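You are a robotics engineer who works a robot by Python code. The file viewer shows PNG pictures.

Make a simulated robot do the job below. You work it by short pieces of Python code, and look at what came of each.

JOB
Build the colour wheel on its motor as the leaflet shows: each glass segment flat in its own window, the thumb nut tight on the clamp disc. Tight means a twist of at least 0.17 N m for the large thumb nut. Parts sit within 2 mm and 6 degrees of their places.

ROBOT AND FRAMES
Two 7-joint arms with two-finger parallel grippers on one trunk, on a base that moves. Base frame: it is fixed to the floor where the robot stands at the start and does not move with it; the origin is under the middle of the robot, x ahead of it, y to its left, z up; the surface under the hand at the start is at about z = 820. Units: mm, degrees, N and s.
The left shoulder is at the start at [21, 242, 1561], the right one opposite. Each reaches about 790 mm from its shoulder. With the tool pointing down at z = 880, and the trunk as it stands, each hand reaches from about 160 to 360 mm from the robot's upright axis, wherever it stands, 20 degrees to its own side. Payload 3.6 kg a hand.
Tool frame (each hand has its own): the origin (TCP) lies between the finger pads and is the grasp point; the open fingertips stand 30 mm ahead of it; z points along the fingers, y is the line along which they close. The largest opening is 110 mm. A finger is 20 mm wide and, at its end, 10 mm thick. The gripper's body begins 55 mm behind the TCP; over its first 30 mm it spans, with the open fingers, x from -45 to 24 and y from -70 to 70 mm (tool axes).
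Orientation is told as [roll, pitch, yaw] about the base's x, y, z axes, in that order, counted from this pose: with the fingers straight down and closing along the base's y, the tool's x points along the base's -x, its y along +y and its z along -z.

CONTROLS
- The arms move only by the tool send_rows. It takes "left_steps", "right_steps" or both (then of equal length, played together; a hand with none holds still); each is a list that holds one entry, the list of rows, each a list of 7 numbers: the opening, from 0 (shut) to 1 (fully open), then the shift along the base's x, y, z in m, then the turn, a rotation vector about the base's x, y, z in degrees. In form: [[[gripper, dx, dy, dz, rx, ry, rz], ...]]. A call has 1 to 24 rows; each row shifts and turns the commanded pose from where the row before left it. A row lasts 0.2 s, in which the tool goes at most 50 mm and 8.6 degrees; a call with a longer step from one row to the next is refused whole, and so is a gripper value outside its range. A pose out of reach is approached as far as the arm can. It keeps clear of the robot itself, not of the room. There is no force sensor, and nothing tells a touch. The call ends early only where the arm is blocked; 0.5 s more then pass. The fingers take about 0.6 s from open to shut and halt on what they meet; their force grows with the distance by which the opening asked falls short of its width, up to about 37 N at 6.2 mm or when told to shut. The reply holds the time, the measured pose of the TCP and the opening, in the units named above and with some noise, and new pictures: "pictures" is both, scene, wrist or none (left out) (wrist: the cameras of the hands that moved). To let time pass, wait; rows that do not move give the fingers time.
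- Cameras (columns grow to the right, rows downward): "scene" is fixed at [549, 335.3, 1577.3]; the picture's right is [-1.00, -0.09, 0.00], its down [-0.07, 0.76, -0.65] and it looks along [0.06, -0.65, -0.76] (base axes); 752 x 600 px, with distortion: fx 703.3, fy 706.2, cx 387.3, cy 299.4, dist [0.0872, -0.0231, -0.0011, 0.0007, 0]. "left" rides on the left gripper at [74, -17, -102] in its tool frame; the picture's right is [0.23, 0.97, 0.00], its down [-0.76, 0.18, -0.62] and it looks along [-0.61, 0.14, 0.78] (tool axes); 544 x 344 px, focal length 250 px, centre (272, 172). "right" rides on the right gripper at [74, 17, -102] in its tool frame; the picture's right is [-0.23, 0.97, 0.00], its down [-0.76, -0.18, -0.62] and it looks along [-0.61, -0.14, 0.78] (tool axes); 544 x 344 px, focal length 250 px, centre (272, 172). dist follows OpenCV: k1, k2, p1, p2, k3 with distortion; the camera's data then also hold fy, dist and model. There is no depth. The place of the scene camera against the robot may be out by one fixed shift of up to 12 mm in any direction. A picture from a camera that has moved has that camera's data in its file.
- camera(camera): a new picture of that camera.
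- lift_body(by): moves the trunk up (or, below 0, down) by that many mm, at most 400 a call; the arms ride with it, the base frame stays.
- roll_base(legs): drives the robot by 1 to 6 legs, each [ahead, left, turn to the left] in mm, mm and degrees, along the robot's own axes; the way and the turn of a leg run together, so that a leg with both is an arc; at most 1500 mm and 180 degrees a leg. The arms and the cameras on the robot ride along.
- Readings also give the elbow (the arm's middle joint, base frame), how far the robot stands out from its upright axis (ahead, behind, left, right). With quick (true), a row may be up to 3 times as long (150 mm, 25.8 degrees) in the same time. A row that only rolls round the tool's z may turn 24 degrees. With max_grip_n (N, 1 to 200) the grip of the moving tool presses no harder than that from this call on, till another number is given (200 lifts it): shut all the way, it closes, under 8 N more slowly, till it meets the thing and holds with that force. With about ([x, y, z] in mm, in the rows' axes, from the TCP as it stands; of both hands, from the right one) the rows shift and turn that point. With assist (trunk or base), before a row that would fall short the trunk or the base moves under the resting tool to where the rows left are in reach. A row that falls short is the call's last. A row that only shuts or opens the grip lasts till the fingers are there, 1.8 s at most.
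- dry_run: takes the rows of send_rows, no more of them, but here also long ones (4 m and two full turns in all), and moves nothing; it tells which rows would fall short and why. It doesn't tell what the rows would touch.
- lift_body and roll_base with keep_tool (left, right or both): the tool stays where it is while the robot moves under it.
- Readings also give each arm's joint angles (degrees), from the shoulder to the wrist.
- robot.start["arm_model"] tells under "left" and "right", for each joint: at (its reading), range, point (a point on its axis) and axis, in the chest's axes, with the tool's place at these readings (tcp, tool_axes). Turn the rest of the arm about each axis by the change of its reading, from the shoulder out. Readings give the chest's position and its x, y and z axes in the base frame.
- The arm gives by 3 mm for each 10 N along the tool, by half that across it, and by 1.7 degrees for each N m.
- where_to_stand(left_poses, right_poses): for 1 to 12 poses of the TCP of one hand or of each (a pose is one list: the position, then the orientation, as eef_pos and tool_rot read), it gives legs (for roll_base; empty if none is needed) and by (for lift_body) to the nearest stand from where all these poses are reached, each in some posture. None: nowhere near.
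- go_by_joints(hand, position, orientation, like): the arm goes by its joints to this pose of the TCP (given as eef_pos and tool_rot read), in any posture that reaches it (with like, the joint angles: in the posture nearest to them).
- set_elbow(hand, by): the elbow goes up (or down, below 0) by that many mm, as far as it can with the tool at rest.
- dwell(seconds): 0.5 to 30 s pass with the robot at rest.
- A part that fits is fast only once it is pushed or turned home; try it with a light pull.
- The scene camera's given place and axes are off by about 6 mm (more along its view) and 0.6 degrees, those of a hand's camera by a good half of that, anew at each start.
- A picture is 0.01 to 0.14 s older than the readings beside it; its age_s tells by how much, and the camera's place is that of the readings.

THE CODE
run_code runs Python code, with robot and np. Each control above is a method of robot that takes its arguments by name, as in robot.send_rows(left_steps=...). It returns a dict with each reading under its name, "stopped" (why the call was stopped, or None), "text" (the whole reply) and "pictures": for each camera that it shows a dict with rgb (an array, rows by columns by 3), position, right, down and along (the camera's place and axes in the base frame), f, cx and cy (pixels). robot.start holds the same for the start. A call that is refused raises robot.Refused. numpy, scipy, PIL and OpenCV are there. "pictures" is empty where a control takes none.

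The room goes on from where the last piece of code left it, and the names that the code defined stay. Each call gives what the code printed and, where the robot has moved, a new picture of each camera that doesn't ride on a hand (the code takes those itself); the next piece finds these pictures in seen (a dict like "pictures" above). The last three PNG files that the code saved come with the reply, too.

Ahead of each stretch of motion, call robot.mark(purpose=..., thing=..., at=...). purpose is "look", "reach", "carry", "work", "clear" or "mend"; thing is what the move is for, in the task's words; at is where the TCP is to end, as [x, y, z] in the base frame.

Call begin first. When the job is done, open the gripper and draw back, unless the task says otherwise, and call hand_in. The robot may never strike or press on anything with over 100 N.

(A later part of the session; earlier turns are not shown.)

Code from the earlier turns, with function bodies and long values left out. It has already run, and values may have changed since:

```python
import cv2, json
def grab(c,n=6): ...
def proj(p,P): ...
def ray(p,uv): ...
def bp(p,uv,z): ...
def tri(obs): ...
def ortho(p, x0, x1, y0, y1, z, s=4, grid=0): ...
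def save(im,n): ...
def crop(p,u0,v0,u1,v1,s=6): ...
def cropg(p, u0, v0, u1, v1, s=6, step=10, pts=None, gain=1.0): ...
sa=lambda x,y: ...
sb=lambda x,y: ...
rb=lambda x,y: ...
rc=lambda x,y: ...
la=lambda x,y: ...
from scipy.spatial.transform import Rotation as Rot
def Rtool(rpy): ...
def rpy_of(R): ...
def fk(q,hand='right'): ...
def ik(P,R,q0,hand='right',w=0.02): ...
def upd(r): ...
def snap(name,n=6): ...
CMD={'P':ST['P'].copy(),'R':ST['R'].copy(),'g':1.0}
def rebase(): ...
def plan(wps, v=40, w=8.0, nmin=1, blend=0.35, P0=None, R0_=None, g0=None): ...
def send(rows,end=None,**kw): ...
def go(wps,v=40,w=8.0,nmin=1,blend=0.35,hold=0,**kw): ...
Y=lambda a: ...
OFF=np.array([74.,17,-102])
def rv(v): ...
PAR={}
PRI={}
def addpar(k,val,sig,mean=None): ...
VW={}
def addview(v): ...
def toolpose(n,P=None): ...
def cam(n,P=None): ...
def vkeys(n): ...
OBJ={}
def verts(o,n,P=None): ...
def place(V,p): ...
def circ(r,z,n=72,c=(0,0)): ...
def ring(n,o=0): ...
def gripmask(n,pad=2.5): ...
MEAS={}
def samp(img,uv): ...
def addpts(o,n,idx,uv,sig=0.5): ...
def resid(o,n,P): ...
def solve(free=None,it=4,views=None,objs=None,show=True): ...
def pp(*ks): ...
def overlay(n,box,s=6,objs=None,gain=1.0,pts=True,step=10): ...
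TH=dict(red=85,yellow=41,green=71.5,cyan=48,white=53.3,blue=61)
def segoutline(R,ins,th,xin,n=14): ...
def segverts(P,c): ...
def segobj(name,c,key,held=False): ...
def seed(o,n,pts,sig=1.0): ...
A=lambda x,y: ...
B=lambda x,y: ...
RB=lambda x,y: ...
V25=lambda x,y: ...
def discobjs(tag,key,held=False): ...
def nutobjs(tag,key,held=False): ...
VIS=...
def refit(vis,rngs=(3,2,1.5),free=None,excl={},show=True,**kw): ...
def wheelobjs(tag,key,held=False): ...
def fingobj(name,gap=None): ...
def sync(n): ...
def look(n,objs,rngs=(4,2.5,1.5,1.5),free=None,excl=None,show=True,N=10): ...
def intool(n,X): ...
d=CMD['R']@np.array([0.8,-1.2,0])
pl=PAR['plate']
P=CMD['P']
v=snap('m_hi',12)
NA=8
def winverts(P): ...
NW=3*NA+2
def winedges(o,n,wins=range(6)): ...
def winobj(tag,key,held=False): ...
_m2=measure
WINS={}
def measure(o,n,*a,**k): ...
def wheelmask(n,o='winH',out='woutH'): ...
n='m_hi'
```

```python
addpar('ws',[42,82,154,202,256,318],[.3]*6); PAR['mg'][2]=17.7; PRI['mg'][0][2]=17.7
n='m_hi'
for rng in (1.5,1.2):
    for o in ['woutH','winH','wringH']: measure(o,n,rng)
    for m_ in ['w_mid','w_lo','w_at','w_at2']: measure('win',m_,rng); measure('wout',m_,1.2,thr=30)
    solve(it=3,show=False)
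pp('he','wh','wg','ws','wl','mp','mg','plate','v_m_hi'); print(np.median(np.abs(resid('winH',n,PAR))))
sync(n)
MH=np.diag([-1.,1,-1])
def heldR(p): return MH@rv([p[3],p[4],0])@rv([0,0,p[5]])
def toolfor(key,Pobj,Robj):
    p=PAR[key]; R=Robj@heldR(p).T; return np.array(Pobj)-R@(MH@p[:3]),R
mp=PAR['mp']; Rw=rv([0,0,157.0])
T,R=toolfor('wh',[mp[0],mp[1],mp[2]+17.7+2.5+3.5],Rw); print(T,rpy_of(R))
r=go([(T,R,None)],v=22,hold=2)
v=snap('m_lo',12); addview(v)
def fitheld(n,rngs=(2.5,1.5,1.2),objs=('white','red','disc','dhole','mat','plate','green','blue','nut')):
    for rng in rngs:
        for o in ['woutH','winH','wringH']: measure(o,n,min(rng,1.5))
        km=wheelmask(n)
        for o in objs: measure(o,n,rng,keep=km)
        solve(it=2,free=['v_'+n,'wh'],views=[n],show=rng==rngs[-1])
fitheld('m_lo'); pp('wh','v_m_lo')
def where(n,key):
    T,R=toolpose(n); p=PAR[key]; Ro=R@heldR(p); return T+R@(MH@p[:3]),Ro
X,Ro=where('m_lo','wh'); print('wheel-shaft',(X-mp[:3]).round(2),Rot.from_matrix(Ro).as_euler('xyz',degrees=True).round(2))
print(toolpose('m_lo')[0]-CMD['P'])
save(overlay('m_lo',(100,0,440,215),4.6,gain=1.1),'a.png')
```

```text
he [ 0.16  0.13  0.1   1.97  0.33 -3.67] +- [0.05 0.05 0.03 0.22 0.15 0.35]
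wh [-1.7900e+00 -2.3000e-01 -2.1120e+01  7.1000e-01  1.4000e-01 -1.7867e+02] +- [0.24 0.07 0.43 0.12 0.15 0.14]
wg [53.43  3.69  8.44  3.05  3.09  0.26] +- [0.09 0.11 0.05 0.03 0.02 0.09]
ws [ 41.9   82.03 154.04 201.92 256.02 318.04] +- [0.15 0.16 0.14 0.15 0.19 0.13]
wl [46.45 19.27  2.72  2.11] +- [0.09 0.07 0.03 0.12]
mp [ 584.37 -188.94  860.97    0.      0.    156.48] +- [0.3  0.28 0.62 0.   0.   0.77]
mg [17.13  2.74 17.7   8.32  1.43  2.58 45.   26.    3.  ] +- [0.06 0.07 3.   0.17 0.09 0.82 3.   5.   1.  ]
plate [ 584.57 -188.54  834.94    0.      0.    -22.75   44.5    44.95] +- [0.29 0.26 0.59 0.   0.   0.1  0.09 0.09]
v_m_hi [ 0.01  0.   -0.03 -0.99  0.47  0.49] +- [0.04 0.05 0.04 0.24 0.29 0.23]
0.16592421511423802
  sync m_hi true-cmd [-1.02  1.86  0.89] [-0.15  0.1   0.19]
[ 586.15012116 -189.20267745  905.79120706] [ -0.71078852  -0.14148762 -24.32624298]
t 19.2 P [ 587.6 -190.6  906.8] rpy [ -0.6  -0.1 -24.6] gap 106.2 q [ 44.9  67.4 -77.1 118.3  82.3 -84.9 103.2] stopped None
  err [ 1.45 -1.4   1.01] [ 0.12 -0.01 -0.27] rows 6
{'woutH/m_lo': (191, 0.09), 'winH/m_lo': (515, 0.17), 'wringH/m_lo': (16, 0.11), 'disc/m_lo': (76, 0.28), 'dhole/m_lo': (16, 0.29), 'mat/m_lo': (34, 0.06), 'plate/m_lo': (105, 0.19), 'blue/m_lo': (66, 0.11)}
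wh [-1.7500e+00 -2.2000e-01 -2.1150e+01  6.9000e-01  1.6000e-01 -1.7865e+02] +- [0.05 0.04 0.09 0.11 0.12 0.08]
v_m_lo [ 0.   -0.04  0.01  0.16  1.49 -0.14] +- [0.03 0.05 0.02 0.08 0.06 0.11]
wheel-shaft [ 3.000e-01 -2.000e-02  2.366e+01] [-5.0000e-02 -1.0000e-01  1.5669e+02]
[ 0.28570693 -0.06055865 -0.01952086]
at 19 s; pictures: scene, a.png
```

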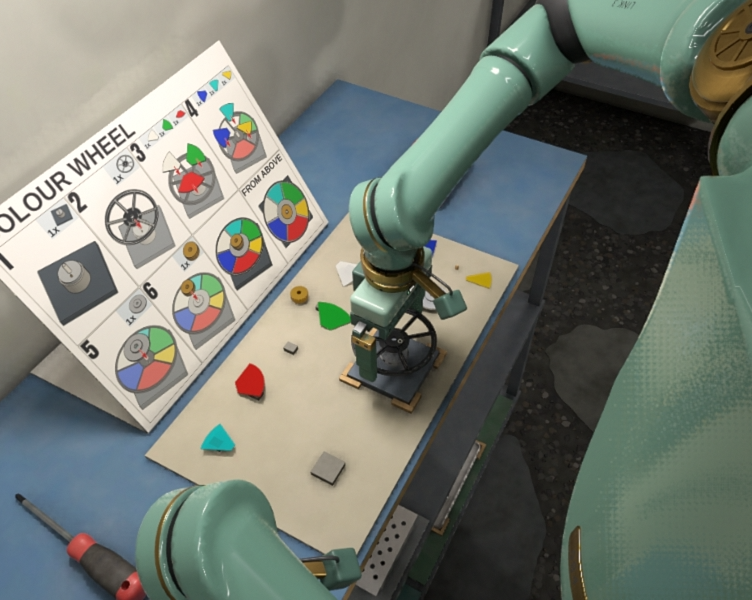

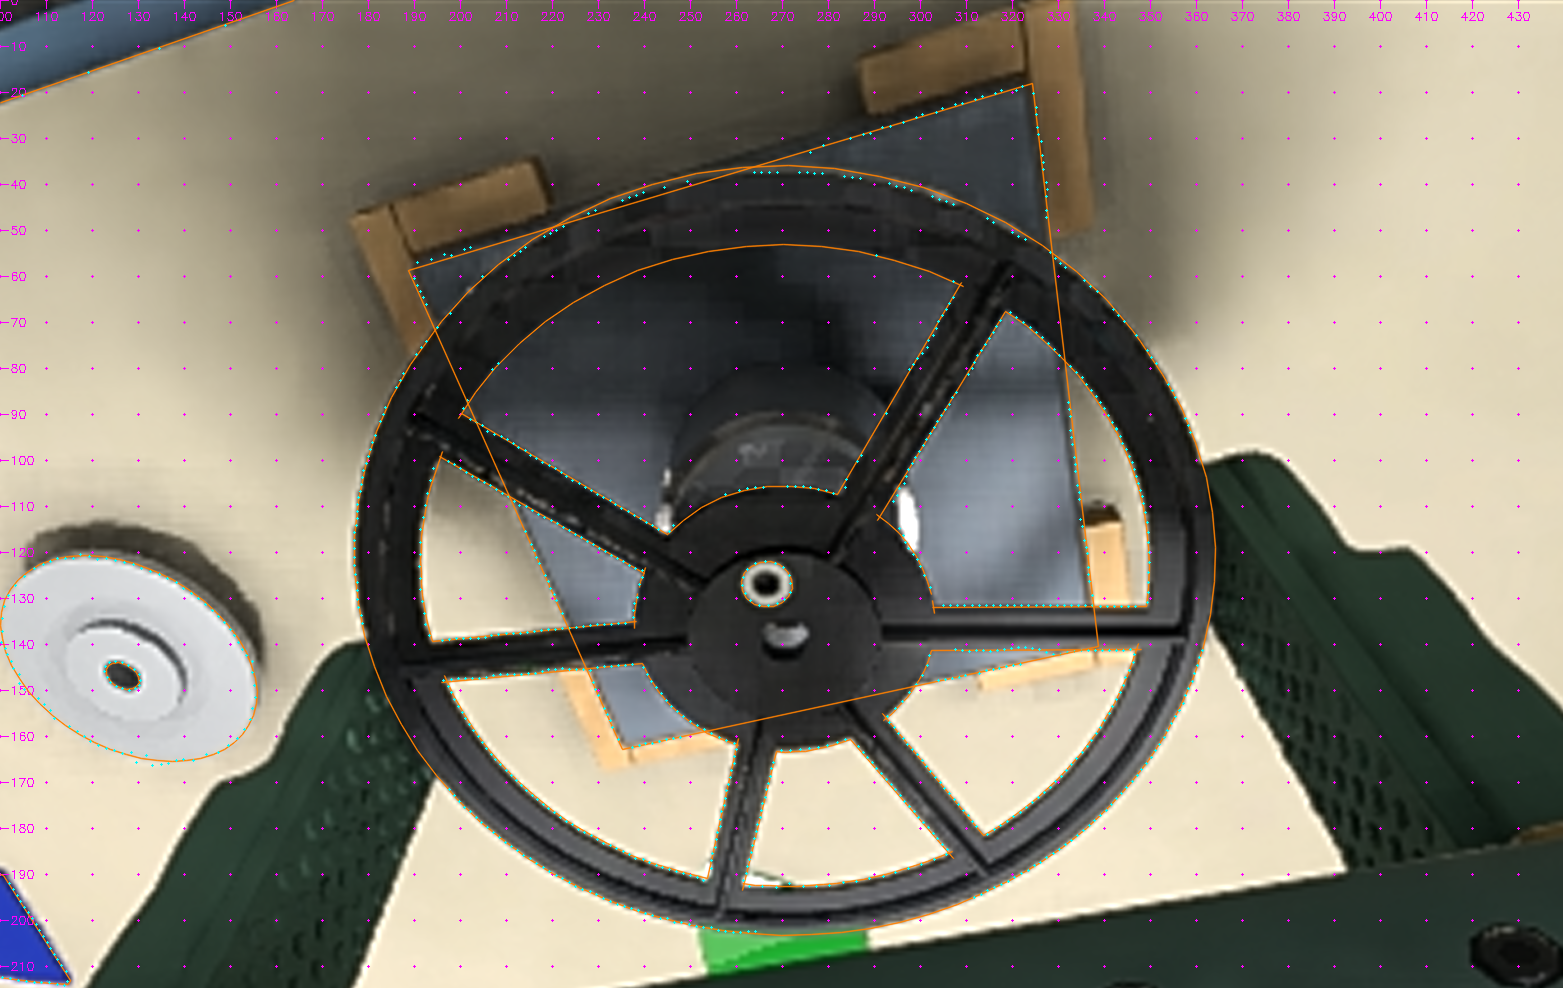

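```python
solve(it=3,show=False); pp('he','mp','plate','v_m_lo','v_m_hi','wh','mat','dp','dg')
X,Ro=where('m_lo','wh'); print('wheel-shaft',(X-PAR['mp'][:3]).round(2))
OBJ['stop']=dict(keys=['mp','mg'],fn=lambda P:place(circ(2.5,P['mg'][2],16),P['mp']))
OBJ['hbot']=dict(keys=['wh'],held=True,fn=lambda P:place(circ(3.0,-3.6,16),P['wh'])*[-1,1,-1])
save(overlay('m_lo',(235,75,310,155),14,objs=['stop','hbot','wholeH','rotor'],gain=2.2),'a.png')
save(cropg(VW['m_lo'],255,120,287,152,25,gain=1.8),'b.png')
print(VW['m_lo']['position']-toolpose('m_lo')[1]@OFF,VW['m_lo']['T'],toolpose('m_lo')[0])
```

```text
he [ 0.16  0.13  0.1   2.09  0.35 -3.87] +- [0.05 0.05 0.03 0.21 0.14 0.34]
mp [ 584.25 -189.16  861.12    0.      0.    156.5 ] +- [0.28 0.26 0.6  0.   0.   0.77]
plate [ 584.45 -188.74  835.05    0.      0.    -22.82   44.55   44.9 ] +- [0.28 0.23 0.56 0.   0.   0.07 0.08 0.08]
v_m_lo [ 0.02 -0.01  0.01  0.17  1.17 -0.17] +- [0.04 0.05 0.03 0.22 0.25 0.25]
v_m_hi [ 0.01  0.   -0.02 -1.05  0.19  0.52] +- [0.04 0.04 0.03 0.23 0.26 0.22]
wh [  -1.88   -0.21  -20.9     0.72    0.2  -178.67] +- [0.23 0.07 0.41 0.09 0.11 0.12]
mat [ 641.43 -212.61  823.35    0.      0.    -22.77  139.68  249.52] +- [0.31 0.24 0.52 0.   0.   0.05 0.17 0.29]
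dp [ 540.14 -306.06  837.74    0.      0.      0.  ] +- [0.29 0.29 0.52 0.   0.   0.  ]
dg [21.9   3.42  2.    9.5   2.92] +- [0.04 0.11 1.   1.   0.05]
wheel-shaft [ 0.31 -0.05 23.73]
[ 585.72557601 -190.78146506  905.53137842] [ 587.6 -190.6  906.8] [ 586.44419904 -189.58017731  905.74420667]
at 19 s; pictures: a.png, b.png
```

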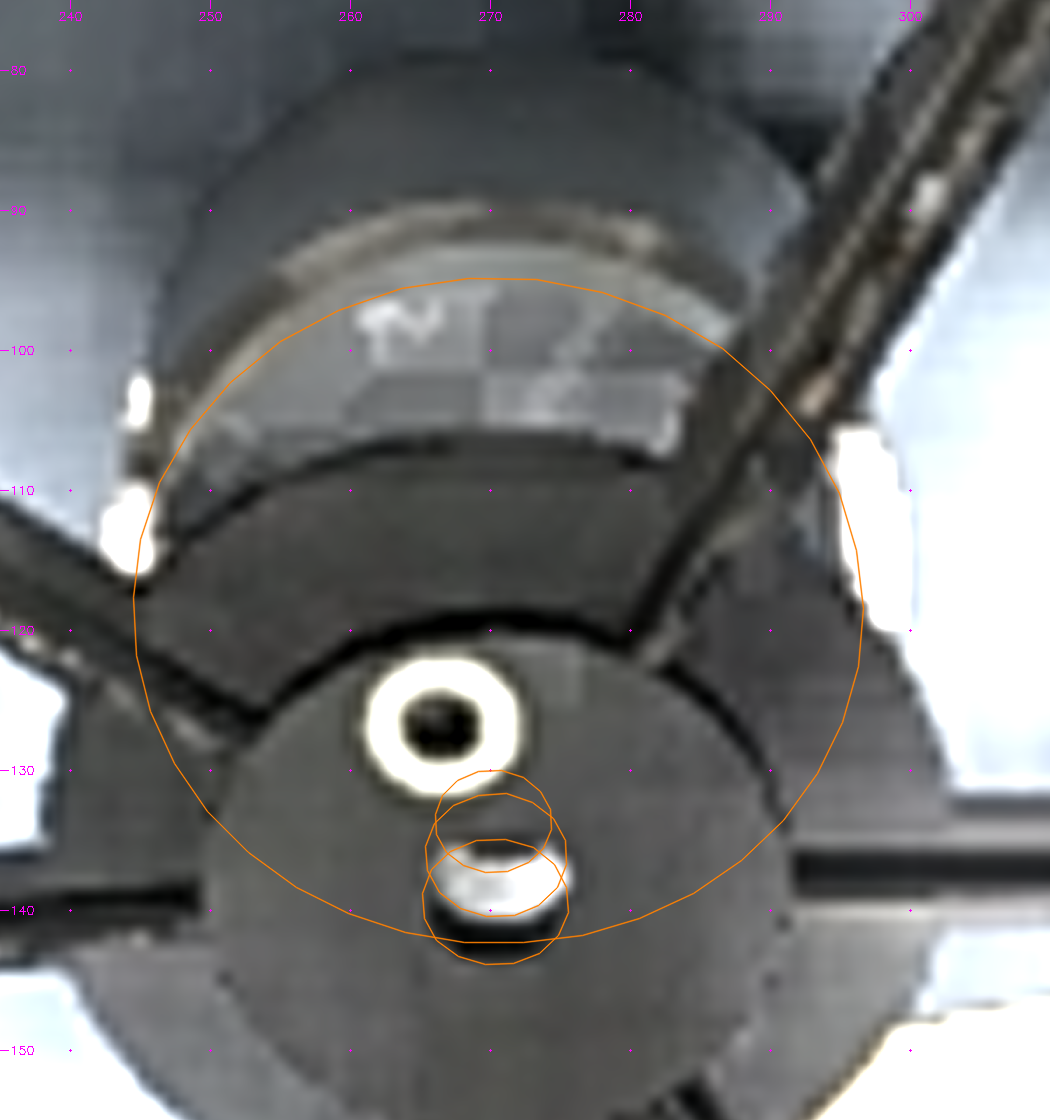

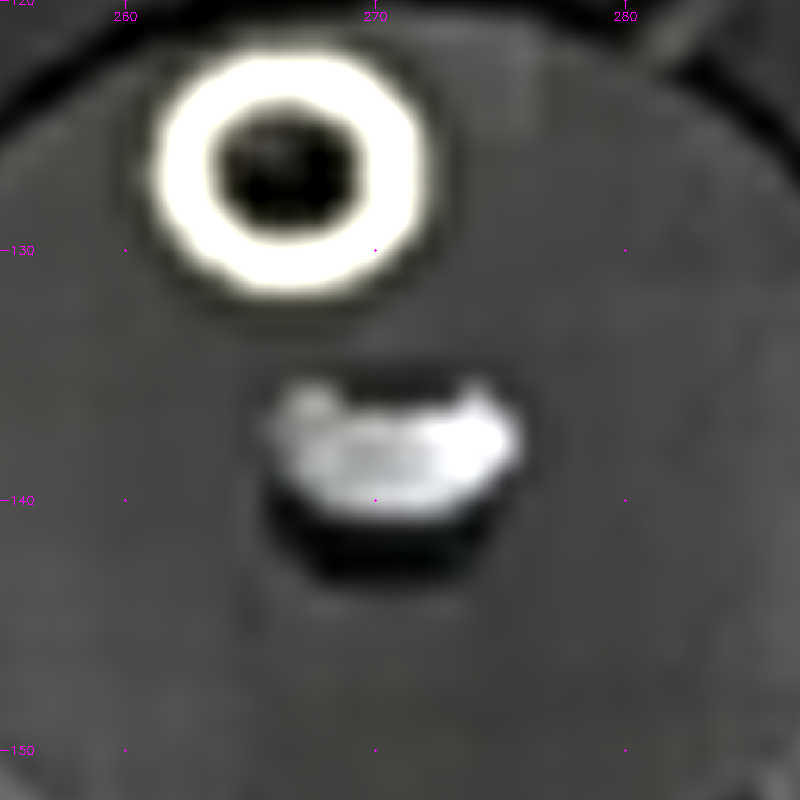

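```python
sync('m_lo'); mp=PAR['mp']
T,R=toolfor('wh',[mp[0],mp[1],mp[2]+17.7+3.5-3.5],rv([0,0,156.9])); print(T-CMD['P'])
r=go([(T,R,None)],v=2.5,hold=1)
v=snap('m_in',12); addview(v); fitheld('m_in'); pp('wh','v_m_in')
X,Ro=where('m_in','wh'); print('wheel-shaft',(X-mp[:3]).round(2),Rot.from_matrix(Ro).as_euler('xyz',degrees=True).round(2)); print(toolpose('m_in')[0]-CMD['P'])
save(overlay('m_in',(235,85,310,155),14,objs=['stop','wholeH','rotor'],gain=2.2),'a.png')
```

```text
sync m_lo true-cmd [ 0.29 -0.38 -0.05] [ 0.11  0.08 -0.33]
[-0.35765167  0.10557148 -6.02400916]
t 20.4 P [ 587.4 -189.9  901.3] rpy [ -0.7  -0.2 -24.4] gap 106.2 q [ 44.2  66.9 -77.3 117.5  81.1 -84.1 102.8] stopped None
  err [ 1.31 -0.43  1.58] [ 0.02 -0.01  0.03] rows 5
{'woutH/m_in': (188, 0.11), 'winH/m_in': (476, 0.13), 'wringH/m_in': (16, 0.09), 'disc/m_in': (70, 0.19), 'dhole/m_in': (16, 0.1), 'mat/m_in': (32, 0.03), 'plate/m_in': (120, 0.18), 'blue/m_in': (67, 0.05)}
wh [  -1.85   -0.21  -20.93    0.71    0.21 -178.67] +- [0.05 0.04 0.09 0.11 0.12 0.08]
v_m_in [-0.09  0.03  0.08 -0.63  0.17 -0.24] +- [0.02 0.04 0.02 0.07 0.05 0.1 ]
wheel-shaft [ 0.38 -0.36 17.55] [2.0000e-02 1.2000e-01 1.5691e+02]
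[ 0.30460643 -0.32786927 -0.11756003]
at 20 s; pictures: scene, a.png
```

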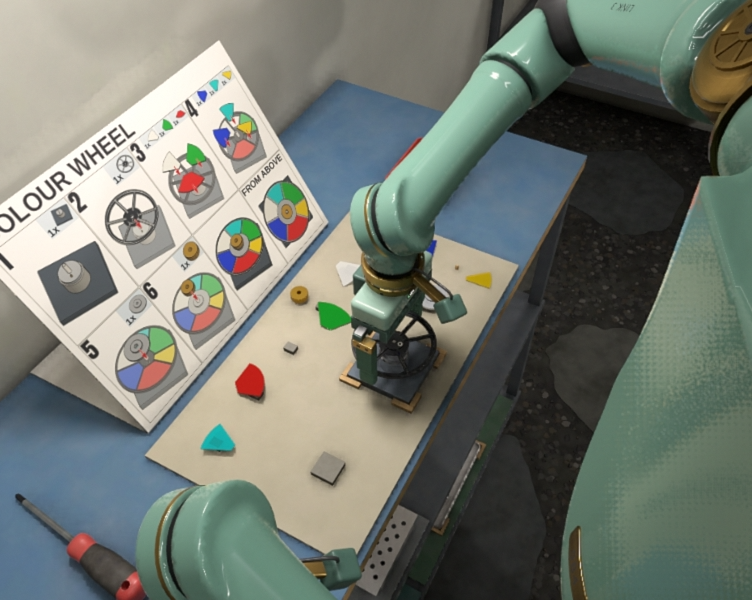

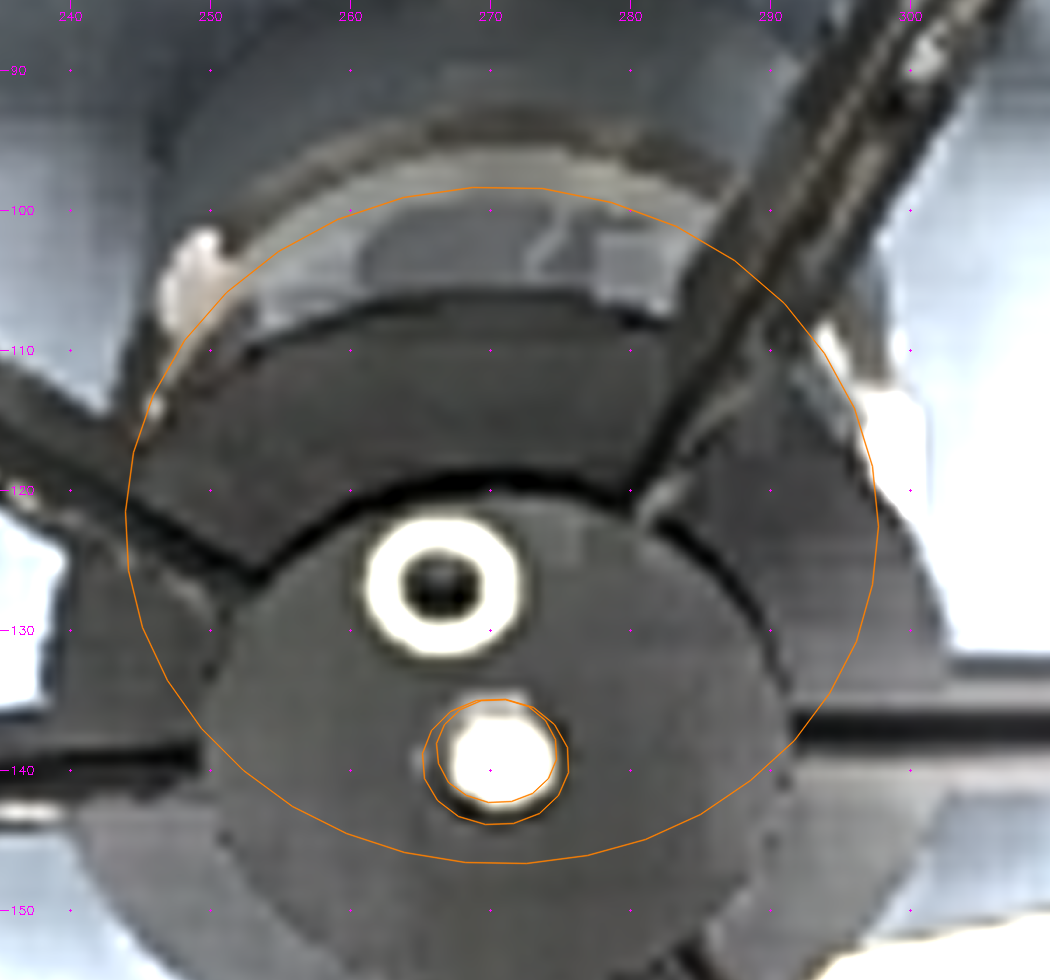

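```python
sync('m_in'); mp=PAR['mp']
T,R=toolfor('wh',[mp[0],mp[1],mp[2]+3.6-1.0],rv([0,0,156.9])); print(T-CMD['P'])
r=go([(T+[0,0,5],R,None,5),(T,R,None,2.5)],hold=1)
v=snap('m_seat',12); addview(v); fitheld('m_seat'); pp('wh','v_m_seat')
X,Ro=where('m_seat','wh'); print('wheel-shaft',(X-mp[:3]).round(2),Rot.from_matrix(Ro).as_euler('xyz',degrees=True).round(2)); print(toolpose('m_seat')[0]-CMD['P'])
save(overlay('m_seat',(235,95,310,165),14,objs=['stop','wholeH','rotor','pin'],gain=2.2),'a.png')
```

```text
sync m_in true-cmd [ 0.3  -0.33 -0.12] [-0.06 -0.12  0.01]
[ -0.33686654   0.33980474 -14.9516143 ]
t 21.9 P [ 587.5 -190.   886.8] rpy [ -0.6  -0.3 -24.3] gap 106.2 q [ 42.8  65.9 -77.6 115.5  79.  -82.1 101.7] stopped None
  err [ 1.45 -0.54  2.15] [ 0.07 -0.12  0.13] rows 7
{'woutH/m_seat': (182, 0.14), 'winH/m_seat': (378, 0.13), 'wringH/m_seat': (16, 0.07), 'disc/m_seat': (67, 0.21), 'dhole/m_seat': (16, 0.15), 'mat/m_seat': (26, 0.05), 'plate/m_seat': (122, 0.18), 'blue/m_seat': (58, 0.03)}
wh [  -1.87   -0.2   -20.91    0.69    0.39 -178.63] +- [0.05 0.04 0.09 0.11 0.13 0.09]
v_m_seat [-0.02  0.01 -0.04 -0.74  0.66 -0.03] +- [0.02 0.05 0.02 0.07 0.05 0.09]
wheel-shaft [-0.03 -0.22  4.23] [-1.0000e-01 -1.0000e-02  1.5694e+02]
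[-0.08414658 -0.25537493  1.60765331]
at 22 s; pictures: scene, a.png
```

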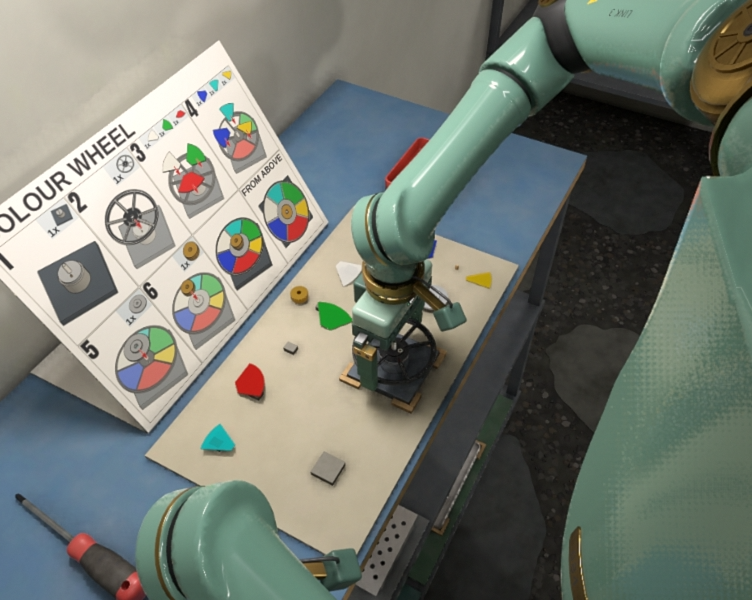

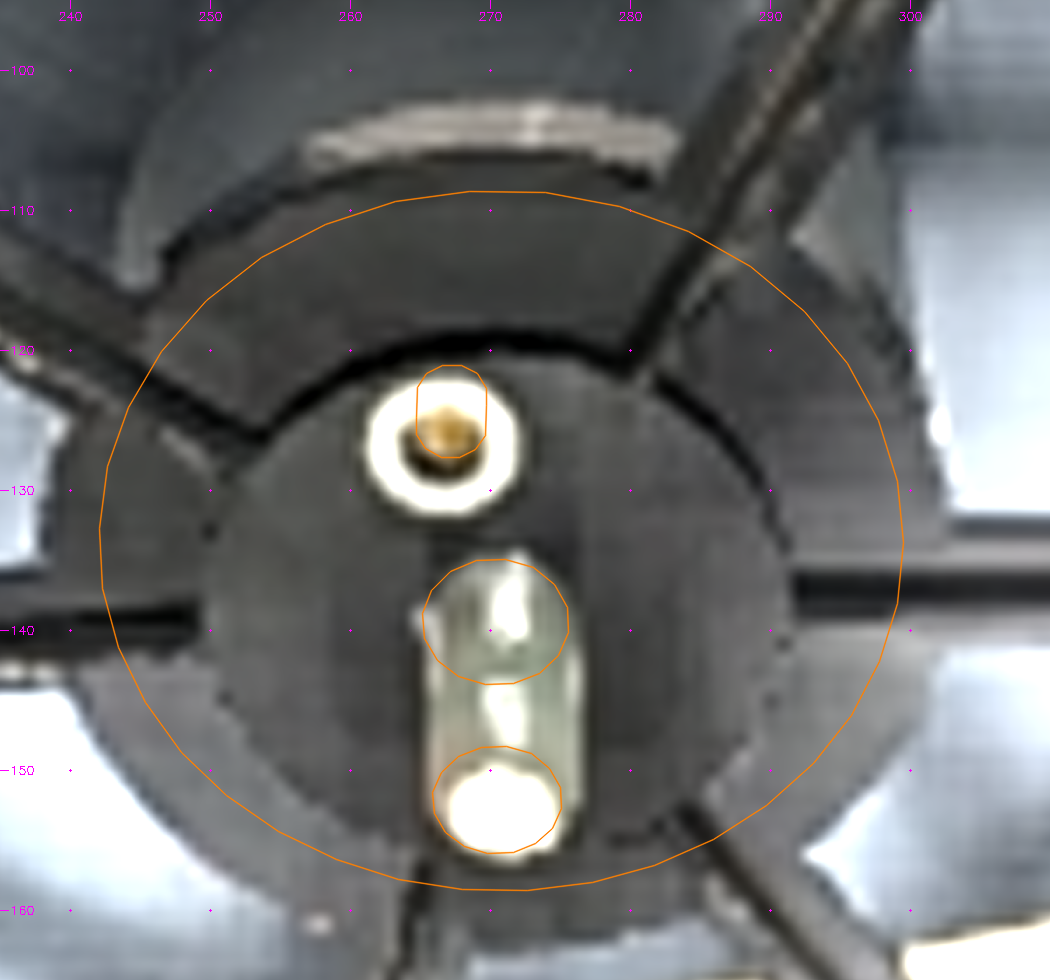

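```python
THN=dict(red=84,yellow=40,green=72,cyan=48,white=54,blue=62); WC=dict(red=0,yellow=62,green=118,cyan=178,white=229,blue=287)
addpar('xin',[13.3],[1]); 
def segverts(P,c):
    o=segoutline(P['sg'][0],P['sg'][1],THN[c],P['g_'+c][1])-[32,0]; return np.vstack([np.c_[o,np.zeros(len(o))],np.c_[o,np.full(len(o),-P['sg'][2])]])
for c in THN: PAR['g_'+c][0]=THN[c]; PRI['g_'+c][0][:]=[THN[c],13.3]; PRI['g_'+c][1][:]=[.001,.5]
VIS['m_in']=[];solve(it=3,show=False)
pp('he','mat','sg',*['p_'+c for c in TH],*['g_'+c for c in TH])
for c in THN: print(c,(verts(c,'S0')[17:,2]-PAR['mat'][2]).round(1)[[0,14,15,16]])
def objR(p): return rv([p[3],p[4],0])@rv([0,0,p[5]])
def grasp(c,kind,side,s,flip,depth=1.5):
    # returns TCP pose in the segment frame and the width
    R,ins,t=PAR['sg']; h=np.radians(THN[c]/2); xin=PAR['g_'+c][1]
    if kind=='edge':
        e=np.array([np.cos(h),side*np.sin(h),0]); m=np.array([-np.sin(h),side*np.cos(h),0])
        o=segoutline(R,ins,THN[c],xin); Vc=np.r_[o[0 if side>0 else 14],0]; w=-ins-m@Vc; foot=e@Vc
        p=e*(foot+s)+m*(-ins-w/2); yv=m
    else:
        xo=np.sqrt(R*R-max(s-10,0)**2); w=xo-xin; p=np.array([(xo+xin)/2,side*s,0]); yv=np.array([1.,0,0])
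    yv=yv*flip; z=np.array([0,0,-1.]); Rg=np.stack([np.cross(yv,z),yv,z],1)
    return p-[32,0,0]+[0,0,30-depth],Rg,w
def gworld(c,g,p=None):
    p=PAR['p_'+c] if p is None else p; Ro=objR(p); return p[:3]+Ro@g[0],Ro@g[1]
def tips(T,R,gap): return np.array([[x,s*(gap/2+y),30] for s in(1,-1) for x in(10,-10) for y in(0,10)])@R.T+T
def target(c,wp=None):
    wp=PAR['wm'] if wp is None else wp; a=wp[5]+WC[c]
    return np.r_[wp[:3]+objR(wp)@rv([0,0,WC[c]])@[32,0,0],wp[3],wp[4],a]
addpar('wm',[*PAR['mp'][:2],PAR['mp'][2]+4.1,0,0,156.9],[1,1,1,.3,.3,1])
for c,args in [('white',('edge',-1,-6,1)),('white',('edge',-1,-6,-1)),('green',('rad',1,14.5,1)),('green',('rad',1,14.5,-1)),('red',('rad',-1,14.5,1)),('red',('rad',-1,14.5,-1))]+[(c,('edge',s,0,f)) for c in('blue','cyan','yellow') for s in(1,-1) for f in(1,-1)]:
    g=grasp(c,*args); T,R=gworld(c,g); T2,R2=gworld(c,g,target(c))
    print(c,args,'w',g[2].round(1),T.round(0),rpy_of(R).round(0),'clear',(tips(T,R,g[2]+6)[:,2].min()-PAR['mat'][2]).round(1),'place yaw',rpy_of(R2)[2].round(0))
```

```text
he [ 0.14  0.12  0.09  2.17  0.4  -3.94] +- [0.04 0.04 0.03 0.2  0.14 0.33]
mat [ 641.56 -212.67  823.47    0.      0.    -22.78  139.68  249.49] +- [0.29 0.22 0.49 0.   0.   0.04 0.17 0.28]
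sg [49.33  1.65  1.22] +- [0.16 0.09 0.11]
p_red [ 764.51 -145.5   830.78    6.06   14.14 -153.63] +- [0.41 0.22 0.5  0.12 0.19 0.15]
p_yellow [ 4.7407e+02 -3.5389e+02  8.2538e+02  8.0000e-02 -0.0000e+00  1.7906e+02] +- [0.37 1.   1.15 0.2  0.2  0.66]
p_green [ 676.16 -261.16  829.61  -13.02   -6.05 -111.78] +- [0.33 0.27 0.51 0.69 0.61 0.32]
p_cyan [ 7.8103e+02 -5.7870e+01  8.3293e+02 -2.2000e-01 -3.0000e-02 -2.2820e+01] +- [0.4  0.25 0.5  0.51 0.37 0.27]
p_white [ 666.26 -345.27  832.57  -17.59    7.76  141.31] +- [0.37 0.34 0.51 0.82 0.61 0.36]
p_blue [ 5.5701e+02 -4.0669e+02  8.2556e+02 -1.1000e-01  7.0000e-02 -6.6510e+01] +- [0.32 0.39 0.5  0.16 0.16 0.24]
g_red [84.   13.32] +- [0.   0.19]
g_yellow [40.   13.47] +- [0.   0.29]
g_green [72.   13.38] +- [0.   0.22]
g_cyan [48.   13.44] +- [0.   0.23]
g_white [54.   13.14] +- [0.   0.25]
g_blue [62.   13.44] +- [0.   0.21]
red [13.5  0.7  0.9  4.9]
yellow [0.7 0.7 0.7 0.7]
green [ 1.5 11.4  3.2  0.4]
cyan [8.3 8.2 8.2 8.2]
white [ 0.2 13.5 11.1  8. ]
blue [0.9 0.8 0.8 0.8]
white ('edge', -1, -6, 1) w 37.3 [ 667. -343.  862.] [-15. -13. -64.] clear 0.1 place yaw 179.0
white ('edge', -1, -6, -1) w 37.3 [ 667. -343.  862.] [ 15.  13. 116.] clear 0.1 place yaw -1.0
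green ('rad', 1, 14.5, 1) w 35.7 [ 687. -259.  860.] [ 10.  10. 159.] clear 0.1 place yaw -175.0
green ('rad', 1, 14.5, -1) w 35.7 [ 687. -259.  860.] [-10. -10. -21.] clear 0.1 place yaw 5.0
red ('rad', -1, 14.5, 1) w 35.8 [ 766. -135.  861.] [ 10. -12. 115.] clear 1.3 place yaw 67.0
red ('rad', -1, 14.5, -1) w 35.8 [ 766. -135.  861.] [-10.  12. -65.] clear 1.3 place yaw -113.0
blue ('edge', 1, 0, 1) w 41.1 [ 551. -410.  854.] [ -0.  -0. -36.] clear 0.5 place yaw 115.0
blue ('edge', 1, 0, -1) w 41.1 [ 551. -410.  854.] [  0.   0. 144.] clear 0.5 place yaw -65.0
blue ('edge', -1, 0, 1) w 41.1 [ 563. -405.  854.] [ 0.  0. 82.] clear 0.5 place yaw -127.0
blue ('edge', -1, 0, -1) w 41.1 [ 563. -405.  854.] [ -0.  -0. -98.] clear 0.5 place yaw 53.0
cyan ('edge', 1, 0, 1) w 33.9 [786. -63. 861.] [-0. -0.  1.] clear 7.9 place yaw -1.0
cyan ('edge', 1, 0, -1) w 33.9 [786. -63. 861.] [   0.    0. -179.] clear 7.9 place yaw 179.0
cyan ('edge', -1, 0, 1) w 33.9 [788. -58. 861.] [  0.   0. 133.] clear 7.9 place yaw 131.0
cyan ('edge', -1, 0, -1) w 33.9 [788. -58. 861.] [ -0.  -0. -47.] clear 7.9 place yaw -49.0
yellow ('edge', 1, 0, 1) w 28.8 [ 464. -352.  854.] [  -0.    0. -161.] clear 0.4 place yaw -121.0
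yellow ('edge', 1, 0, -1) w 28.8 [ 464. -352.  854.] [ 0. -0. 19.] clear 0.4 place yaw 59.0
yellow ('edge', -1, 0, 1) w 28.8 [ 464. -356.  854.] [  0.   0. -21.] clear 0.4 place yaw 19.0
yellow ('edge', -1, 0, -1) w 28.8 [ 464. -356.  854.] [ -0.  -0. 159.] clear 0.4 place yaw -161.0
at 22 s; pictures: none, as the robot has not moved
```

```python
P=toolpose('m_seat')[0]; CMD['P']=CMD['P']+0
robot.mark(purpose='clear',thing='wheel',at=[float(P[0]),float(P[1]),930])
r=go([(CMD['P']+[0,0,1.2],None,1.0)],nmin=2,hold=1)
r=go([(CMD['P']+[0,0,14],Y(-24.4),1.0,7)],nmin=2)
v=snap('m_rel',10); addview(v)
wheelobjs('M','wm'); winobj('M','wm'); OBJ['woutM'].update(chan=[.33,.33,.33],thr=25)
n='m_rel'
for rng in (2.5,1.5,1.2):
    for o in ['woutM','winM','wringM']: measure(o,n,rng)
    km=wheelmask(n,'winM','woutM')
    for o in ('disc','dhole','mat','plate','blue'): measure(o,n,rng,keep=km)
    solve(it=2,free=['v_'+n,'wm'],views=[n],show=rng==1.2)
pp('wm','mp','v_m_rel'); print(toolpose(n)[0]-CMD['P'])
save(overlay(n,(150,20,400,215),6,gain=1.3),'a.png')
```

```text
t 22.7 P [ 587.1 -192.2  886. ] rpy [ -0.6  -0.2 -24.4] gap 110.0 q [ 42.8  65.9 -77.5 115.4  79.1 -81.9 101.5] stopped None
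  err [ 1.05 -2.74  0.15] [ 0.11 -0.03  0.03] rows 3
t 23.8 P [ 587.3 -191.8  901.3] rpy [  0.    0.  -24.4] gap 110.0 q [ 44.   67.2 -76.9 117.4  81.4 -83.3 101.8] stopped None
  err [ 1.25 -2.34  1.45] [0. 0. 0.] rows 4
{'woutM/m_rel': (259, 0.1), 'winM/m_rel': (369, 0.09), 'wringM/m_rel': (16, 0.06), 'disc/m_rel': (74, 0.13), 'dhole/m_rel': (16, 0.07), 'mat/m_rel': (31, 0.03), 'plate/m_rel': (123, 0.13), 'blue/m_rel': (66, 0.04)}
wm [ 5.8446e+02 -1.8947e+02  8.6536e+02  1.3000e-01  1.0000e-01  1.5683e+02] +- [0.08 0.07 0.14 0.12 0.12 0.09]
mp [ 584.35 -189.21  861.21    0.      0.    156.5 ] +- [0.26 0.24 0.56 0.   0.   0.77]
v_m_rel [ 0.08 -0.03 -0.01 -0.19  1.17 -0.37] +- [0.02 0.04 0.02 0.08 0.06 0.1 ]
[ 1.07402005 -1.01319498  0.21303035]
at 24 s; pictures: scene, a.png
```

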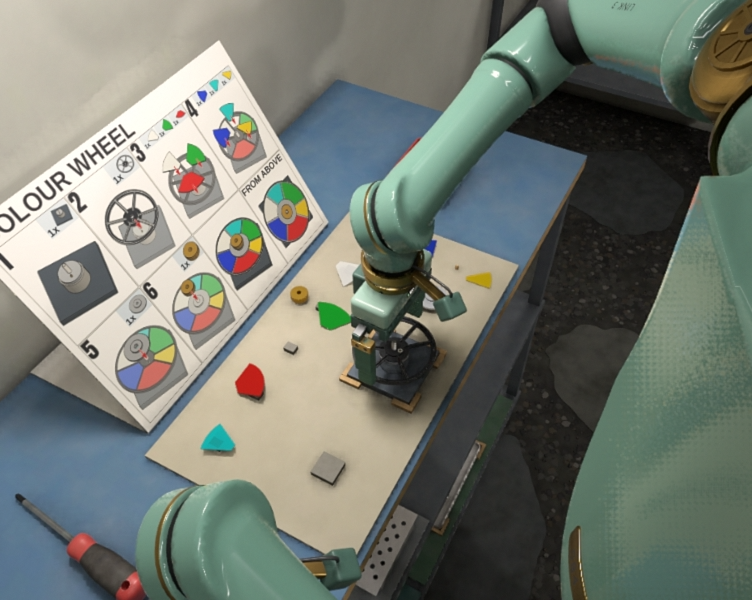

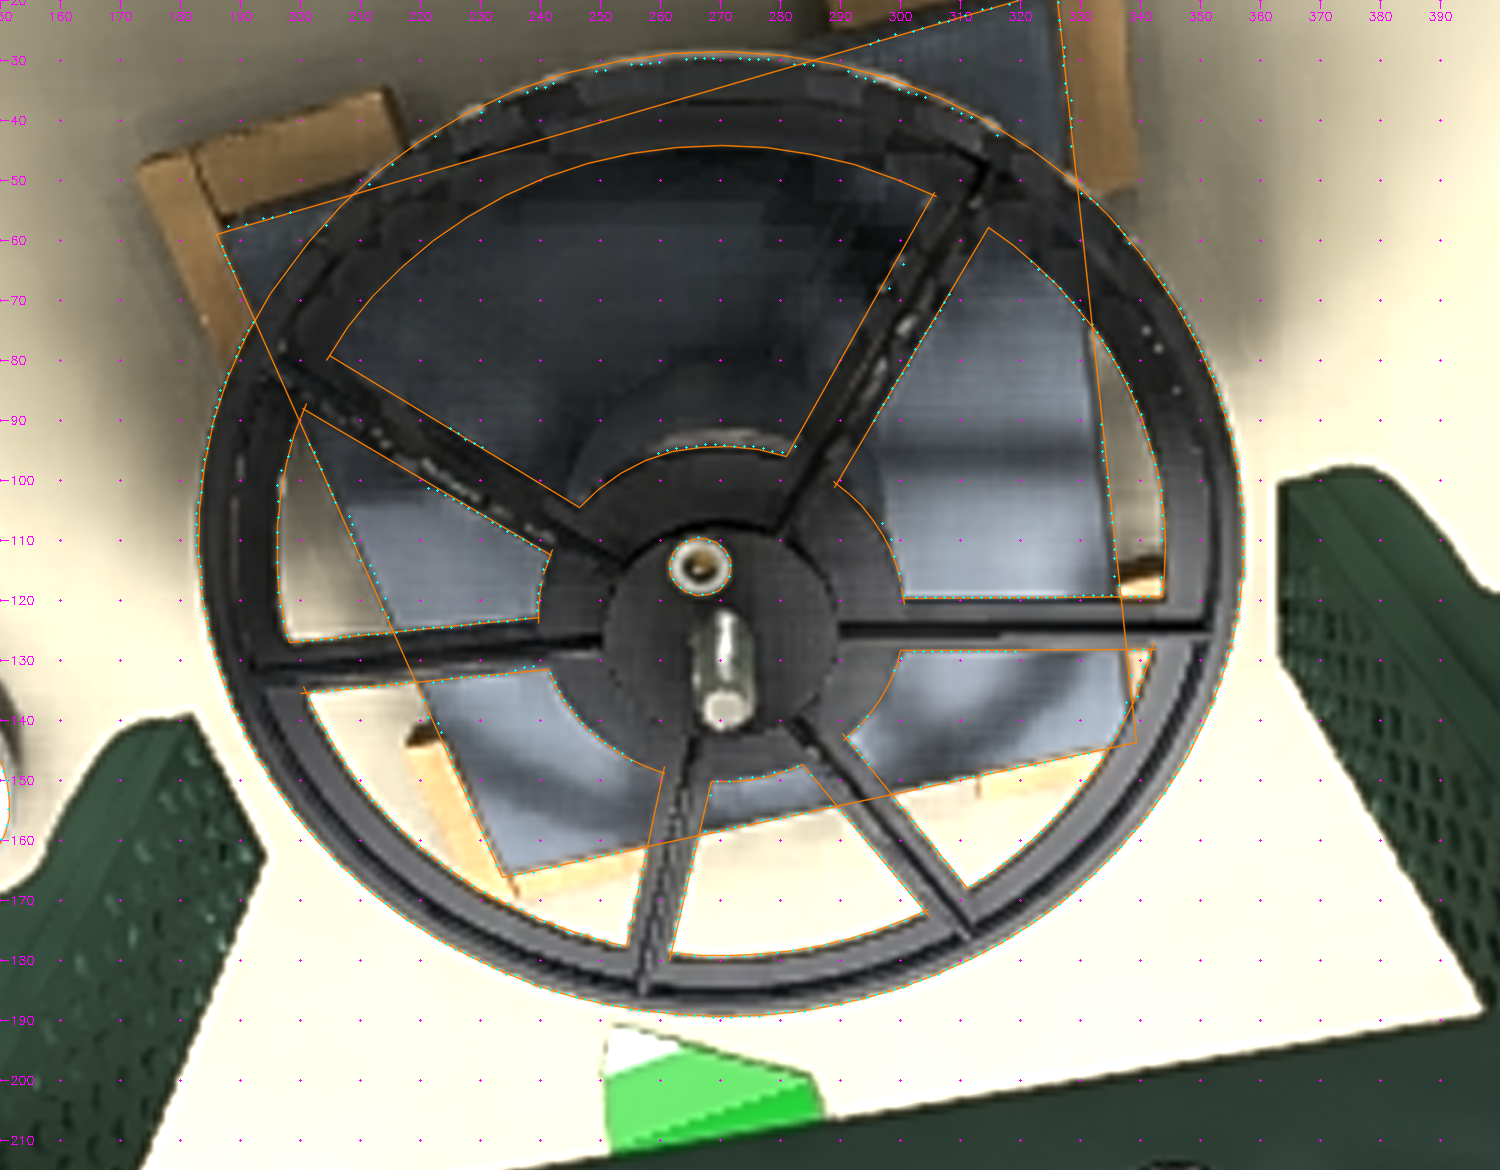

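```python
sync('m_rel')
PRI['sg'][0][2]=1.9; PRI['sg'][1][2]=0.1; PAR['sg'][2]=1.9
def backoff(T,R,d): return T-R[:,2]*d
gw=grasp('white','edge',-1,-6,-1); T,R=gworld('white',gw)
robot.mark(purpose='reach',thing='white glass segment',at=[float(x) for x in T])
H=backoff(T,R,22)
def slerp(Ra,Rb,t): return Rot.from_rotvec(Rot.from_matrix(Rb@Ra.T).as_rotvec()*t).as_matrix()@Ra
P=CMD['P']; Ra=CMD['R']
rows,end=plan([(P+[3,-6,28],slerp(Ra,R,0.08),0.95),(np.array([650,-310,925.]),slerp(Ra,R,0.75),0.55),(H,R,50/110)],v=30,w=8.3)
print(len(rows),robot.dry_run(right_steps=[rows[:24]])['text'])
LOG=[]
_upd=upd
def upd(r):
    _upd(r); LOG.append({k:r.get(k) for k in ['t','left_eef_pos','chest position','chest axes','robot x, y, heading','right_joint angles','right_eef_pos']})
r=send(rows+[[end[2],0,0,0,0,0,0]],end)
v=snap('wh_hi',10); addview(v)
save(overlay('wh_hi',(100,0,440,215),4.6,objs=['white','nut','green','mat','blue']),'a.png')
```

```text
sync m_rel true-cmd [ 1.07 -1.01  0.21] [-0.11  0.05 -0.  ]
18 every row is in reach
t 28.2 P [ 671.5 -334.7  882.7] rpy [ 14.8  12.5 116. ] gap 50.4 q [ 48.9  58.5 -72.4  83.1  87.1 -98.3 -55.9] stopped None
  err [1.89 1.2  0.11] [0.07 0.3  0.01] rows 19
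at 28 s; pictures: scene, a.png
```

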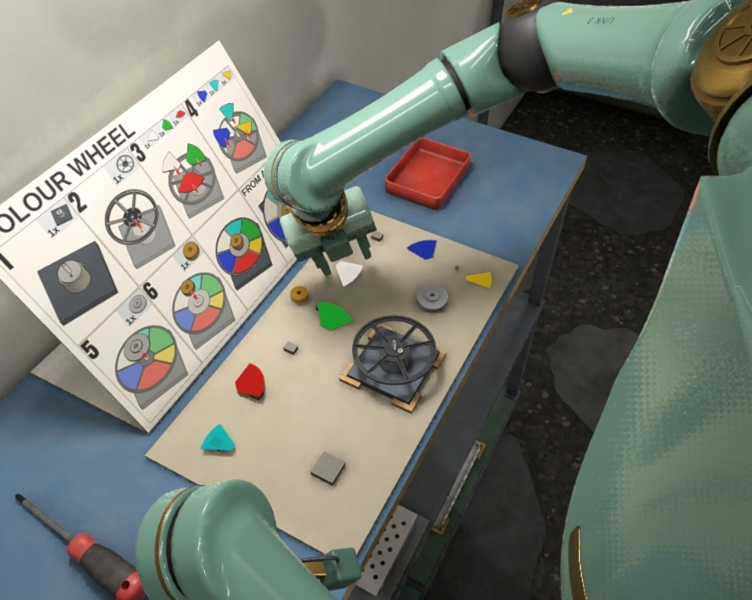

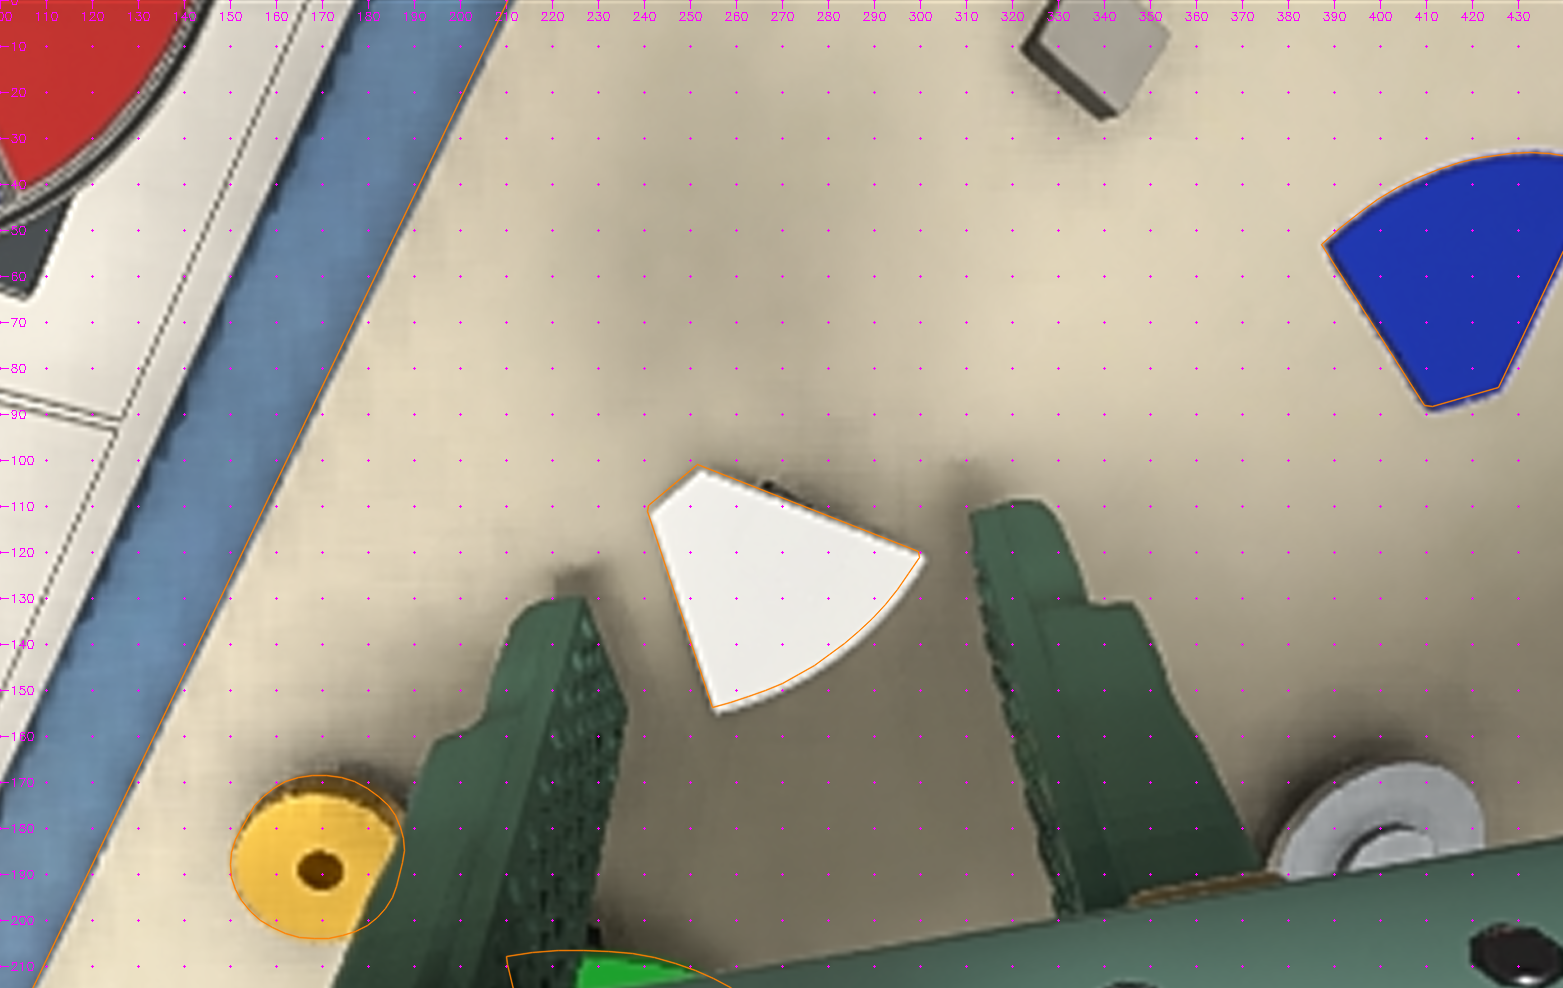

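```python
def addfing(n,edges=[(0,1),(1,2),(3,0),(4,7)]):
    addpar('gap_'+n,[VW[n]['gap']],[.4]); fingobj('f_'+n,'gap_'+n); OBJ['f_'+n]['edges']=edges
n='wh_hi'; addfing(n)
for rng in (2.5,1.5,1.2):
    for o in ['white','mat','blue','nhole','nut','f_'+n,'yellow']: measure(o,n,rng)
    solve(it=2,free=['v_'+n,'p_white','gap_'+n,'np','p_blue','p_yellow'],show=False)
solve(it=2,show=False)
def rep(n): print(n,{k[0]:(len(MEAS[k]['Q']),round(float(np.median(np.abs(resid(*k,PAR)))),2)) for k in MEAS if k[1]==n})
rep(n); pp('he','fg','gap_'+n,'mat','p_white','p_blue','p_yellow','sg','v_'+n,'wm'); print(toolpose(n)[0]-CMD['P'])
print((verts('white','S0')[17:,2]-PAR['mat'][2]).round(1)[[0,14,15,16]])
save(overlay(n,(200,85,350,175),10),'a.png'); save(overlay(n,(340,0,544,215),6),'b.png')
```

```text
wh_hi {'white': (97, 0.17), 'mat': (56, 0.04), 'blue': (103, 0.12), 'nhole': (16, 0.28), 'nut': (40, 0.13), 'f_wh_hi': (35, 0.06), 'yellow': (58, 0.06)}
he [ 0.14  0.09  0.09  2.19  0.48 -4.01] +- [0.04 0.04 0.02 0.17 0.11 0.28]
fg [ 9.56 55.28 30.01] +- [0.04 0.11 0.1 ]
gap_wh_hi [51.36] +- [0.13]
mat [ 641.42 -212.76  823.76    0.      0.    -22.8   139.56  249.33] +- [0.21 0.19 0.38 0.   0.   0.04 0.14 0.24]
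p_white [ 666.06 -345.13  833.28  -15.76    7.8   141.26] +- [0.28 0.27 0.39 0.41 0.43 0.2 ]
p_blue [ 5.5694e+02 -4.0686e+02  8.2584e+02  2.3000e-01  1.4000e-01 -6.6470e+01] +- [0.26 0.31 0.38 0.13 0.13 0.16]
p_yellow [ 4.7410e+02 -3.5354e+02  8.2592e+02  5.0000e-02 -5.0000e-02  1.7904e+02] +- [0.31 0.28 0.39 0.19 0.17 0.29]
sg [49.33  1.68  1.56] +- [0.15 0.07 0.07]
v_wh_hi [-0.01  0.    0.03  0.31 -0.27 -0.09] +- [0.05 0.04 0.03 0.29 0.27 0.22]
wm [ 5.8445e+02 -1.8946e+02  8.6548e+02  1.1000e-01  1.3000e-01  1.5682e+02] +- [0.21 0.18 0.4  0.13 0.13 0.14]
[ 0.67155168 -0.30003059 -0.1916927 ]
[ 1.1 13.4 10.7  7.8]
at 28 s; pictures: a.png, b.png
```

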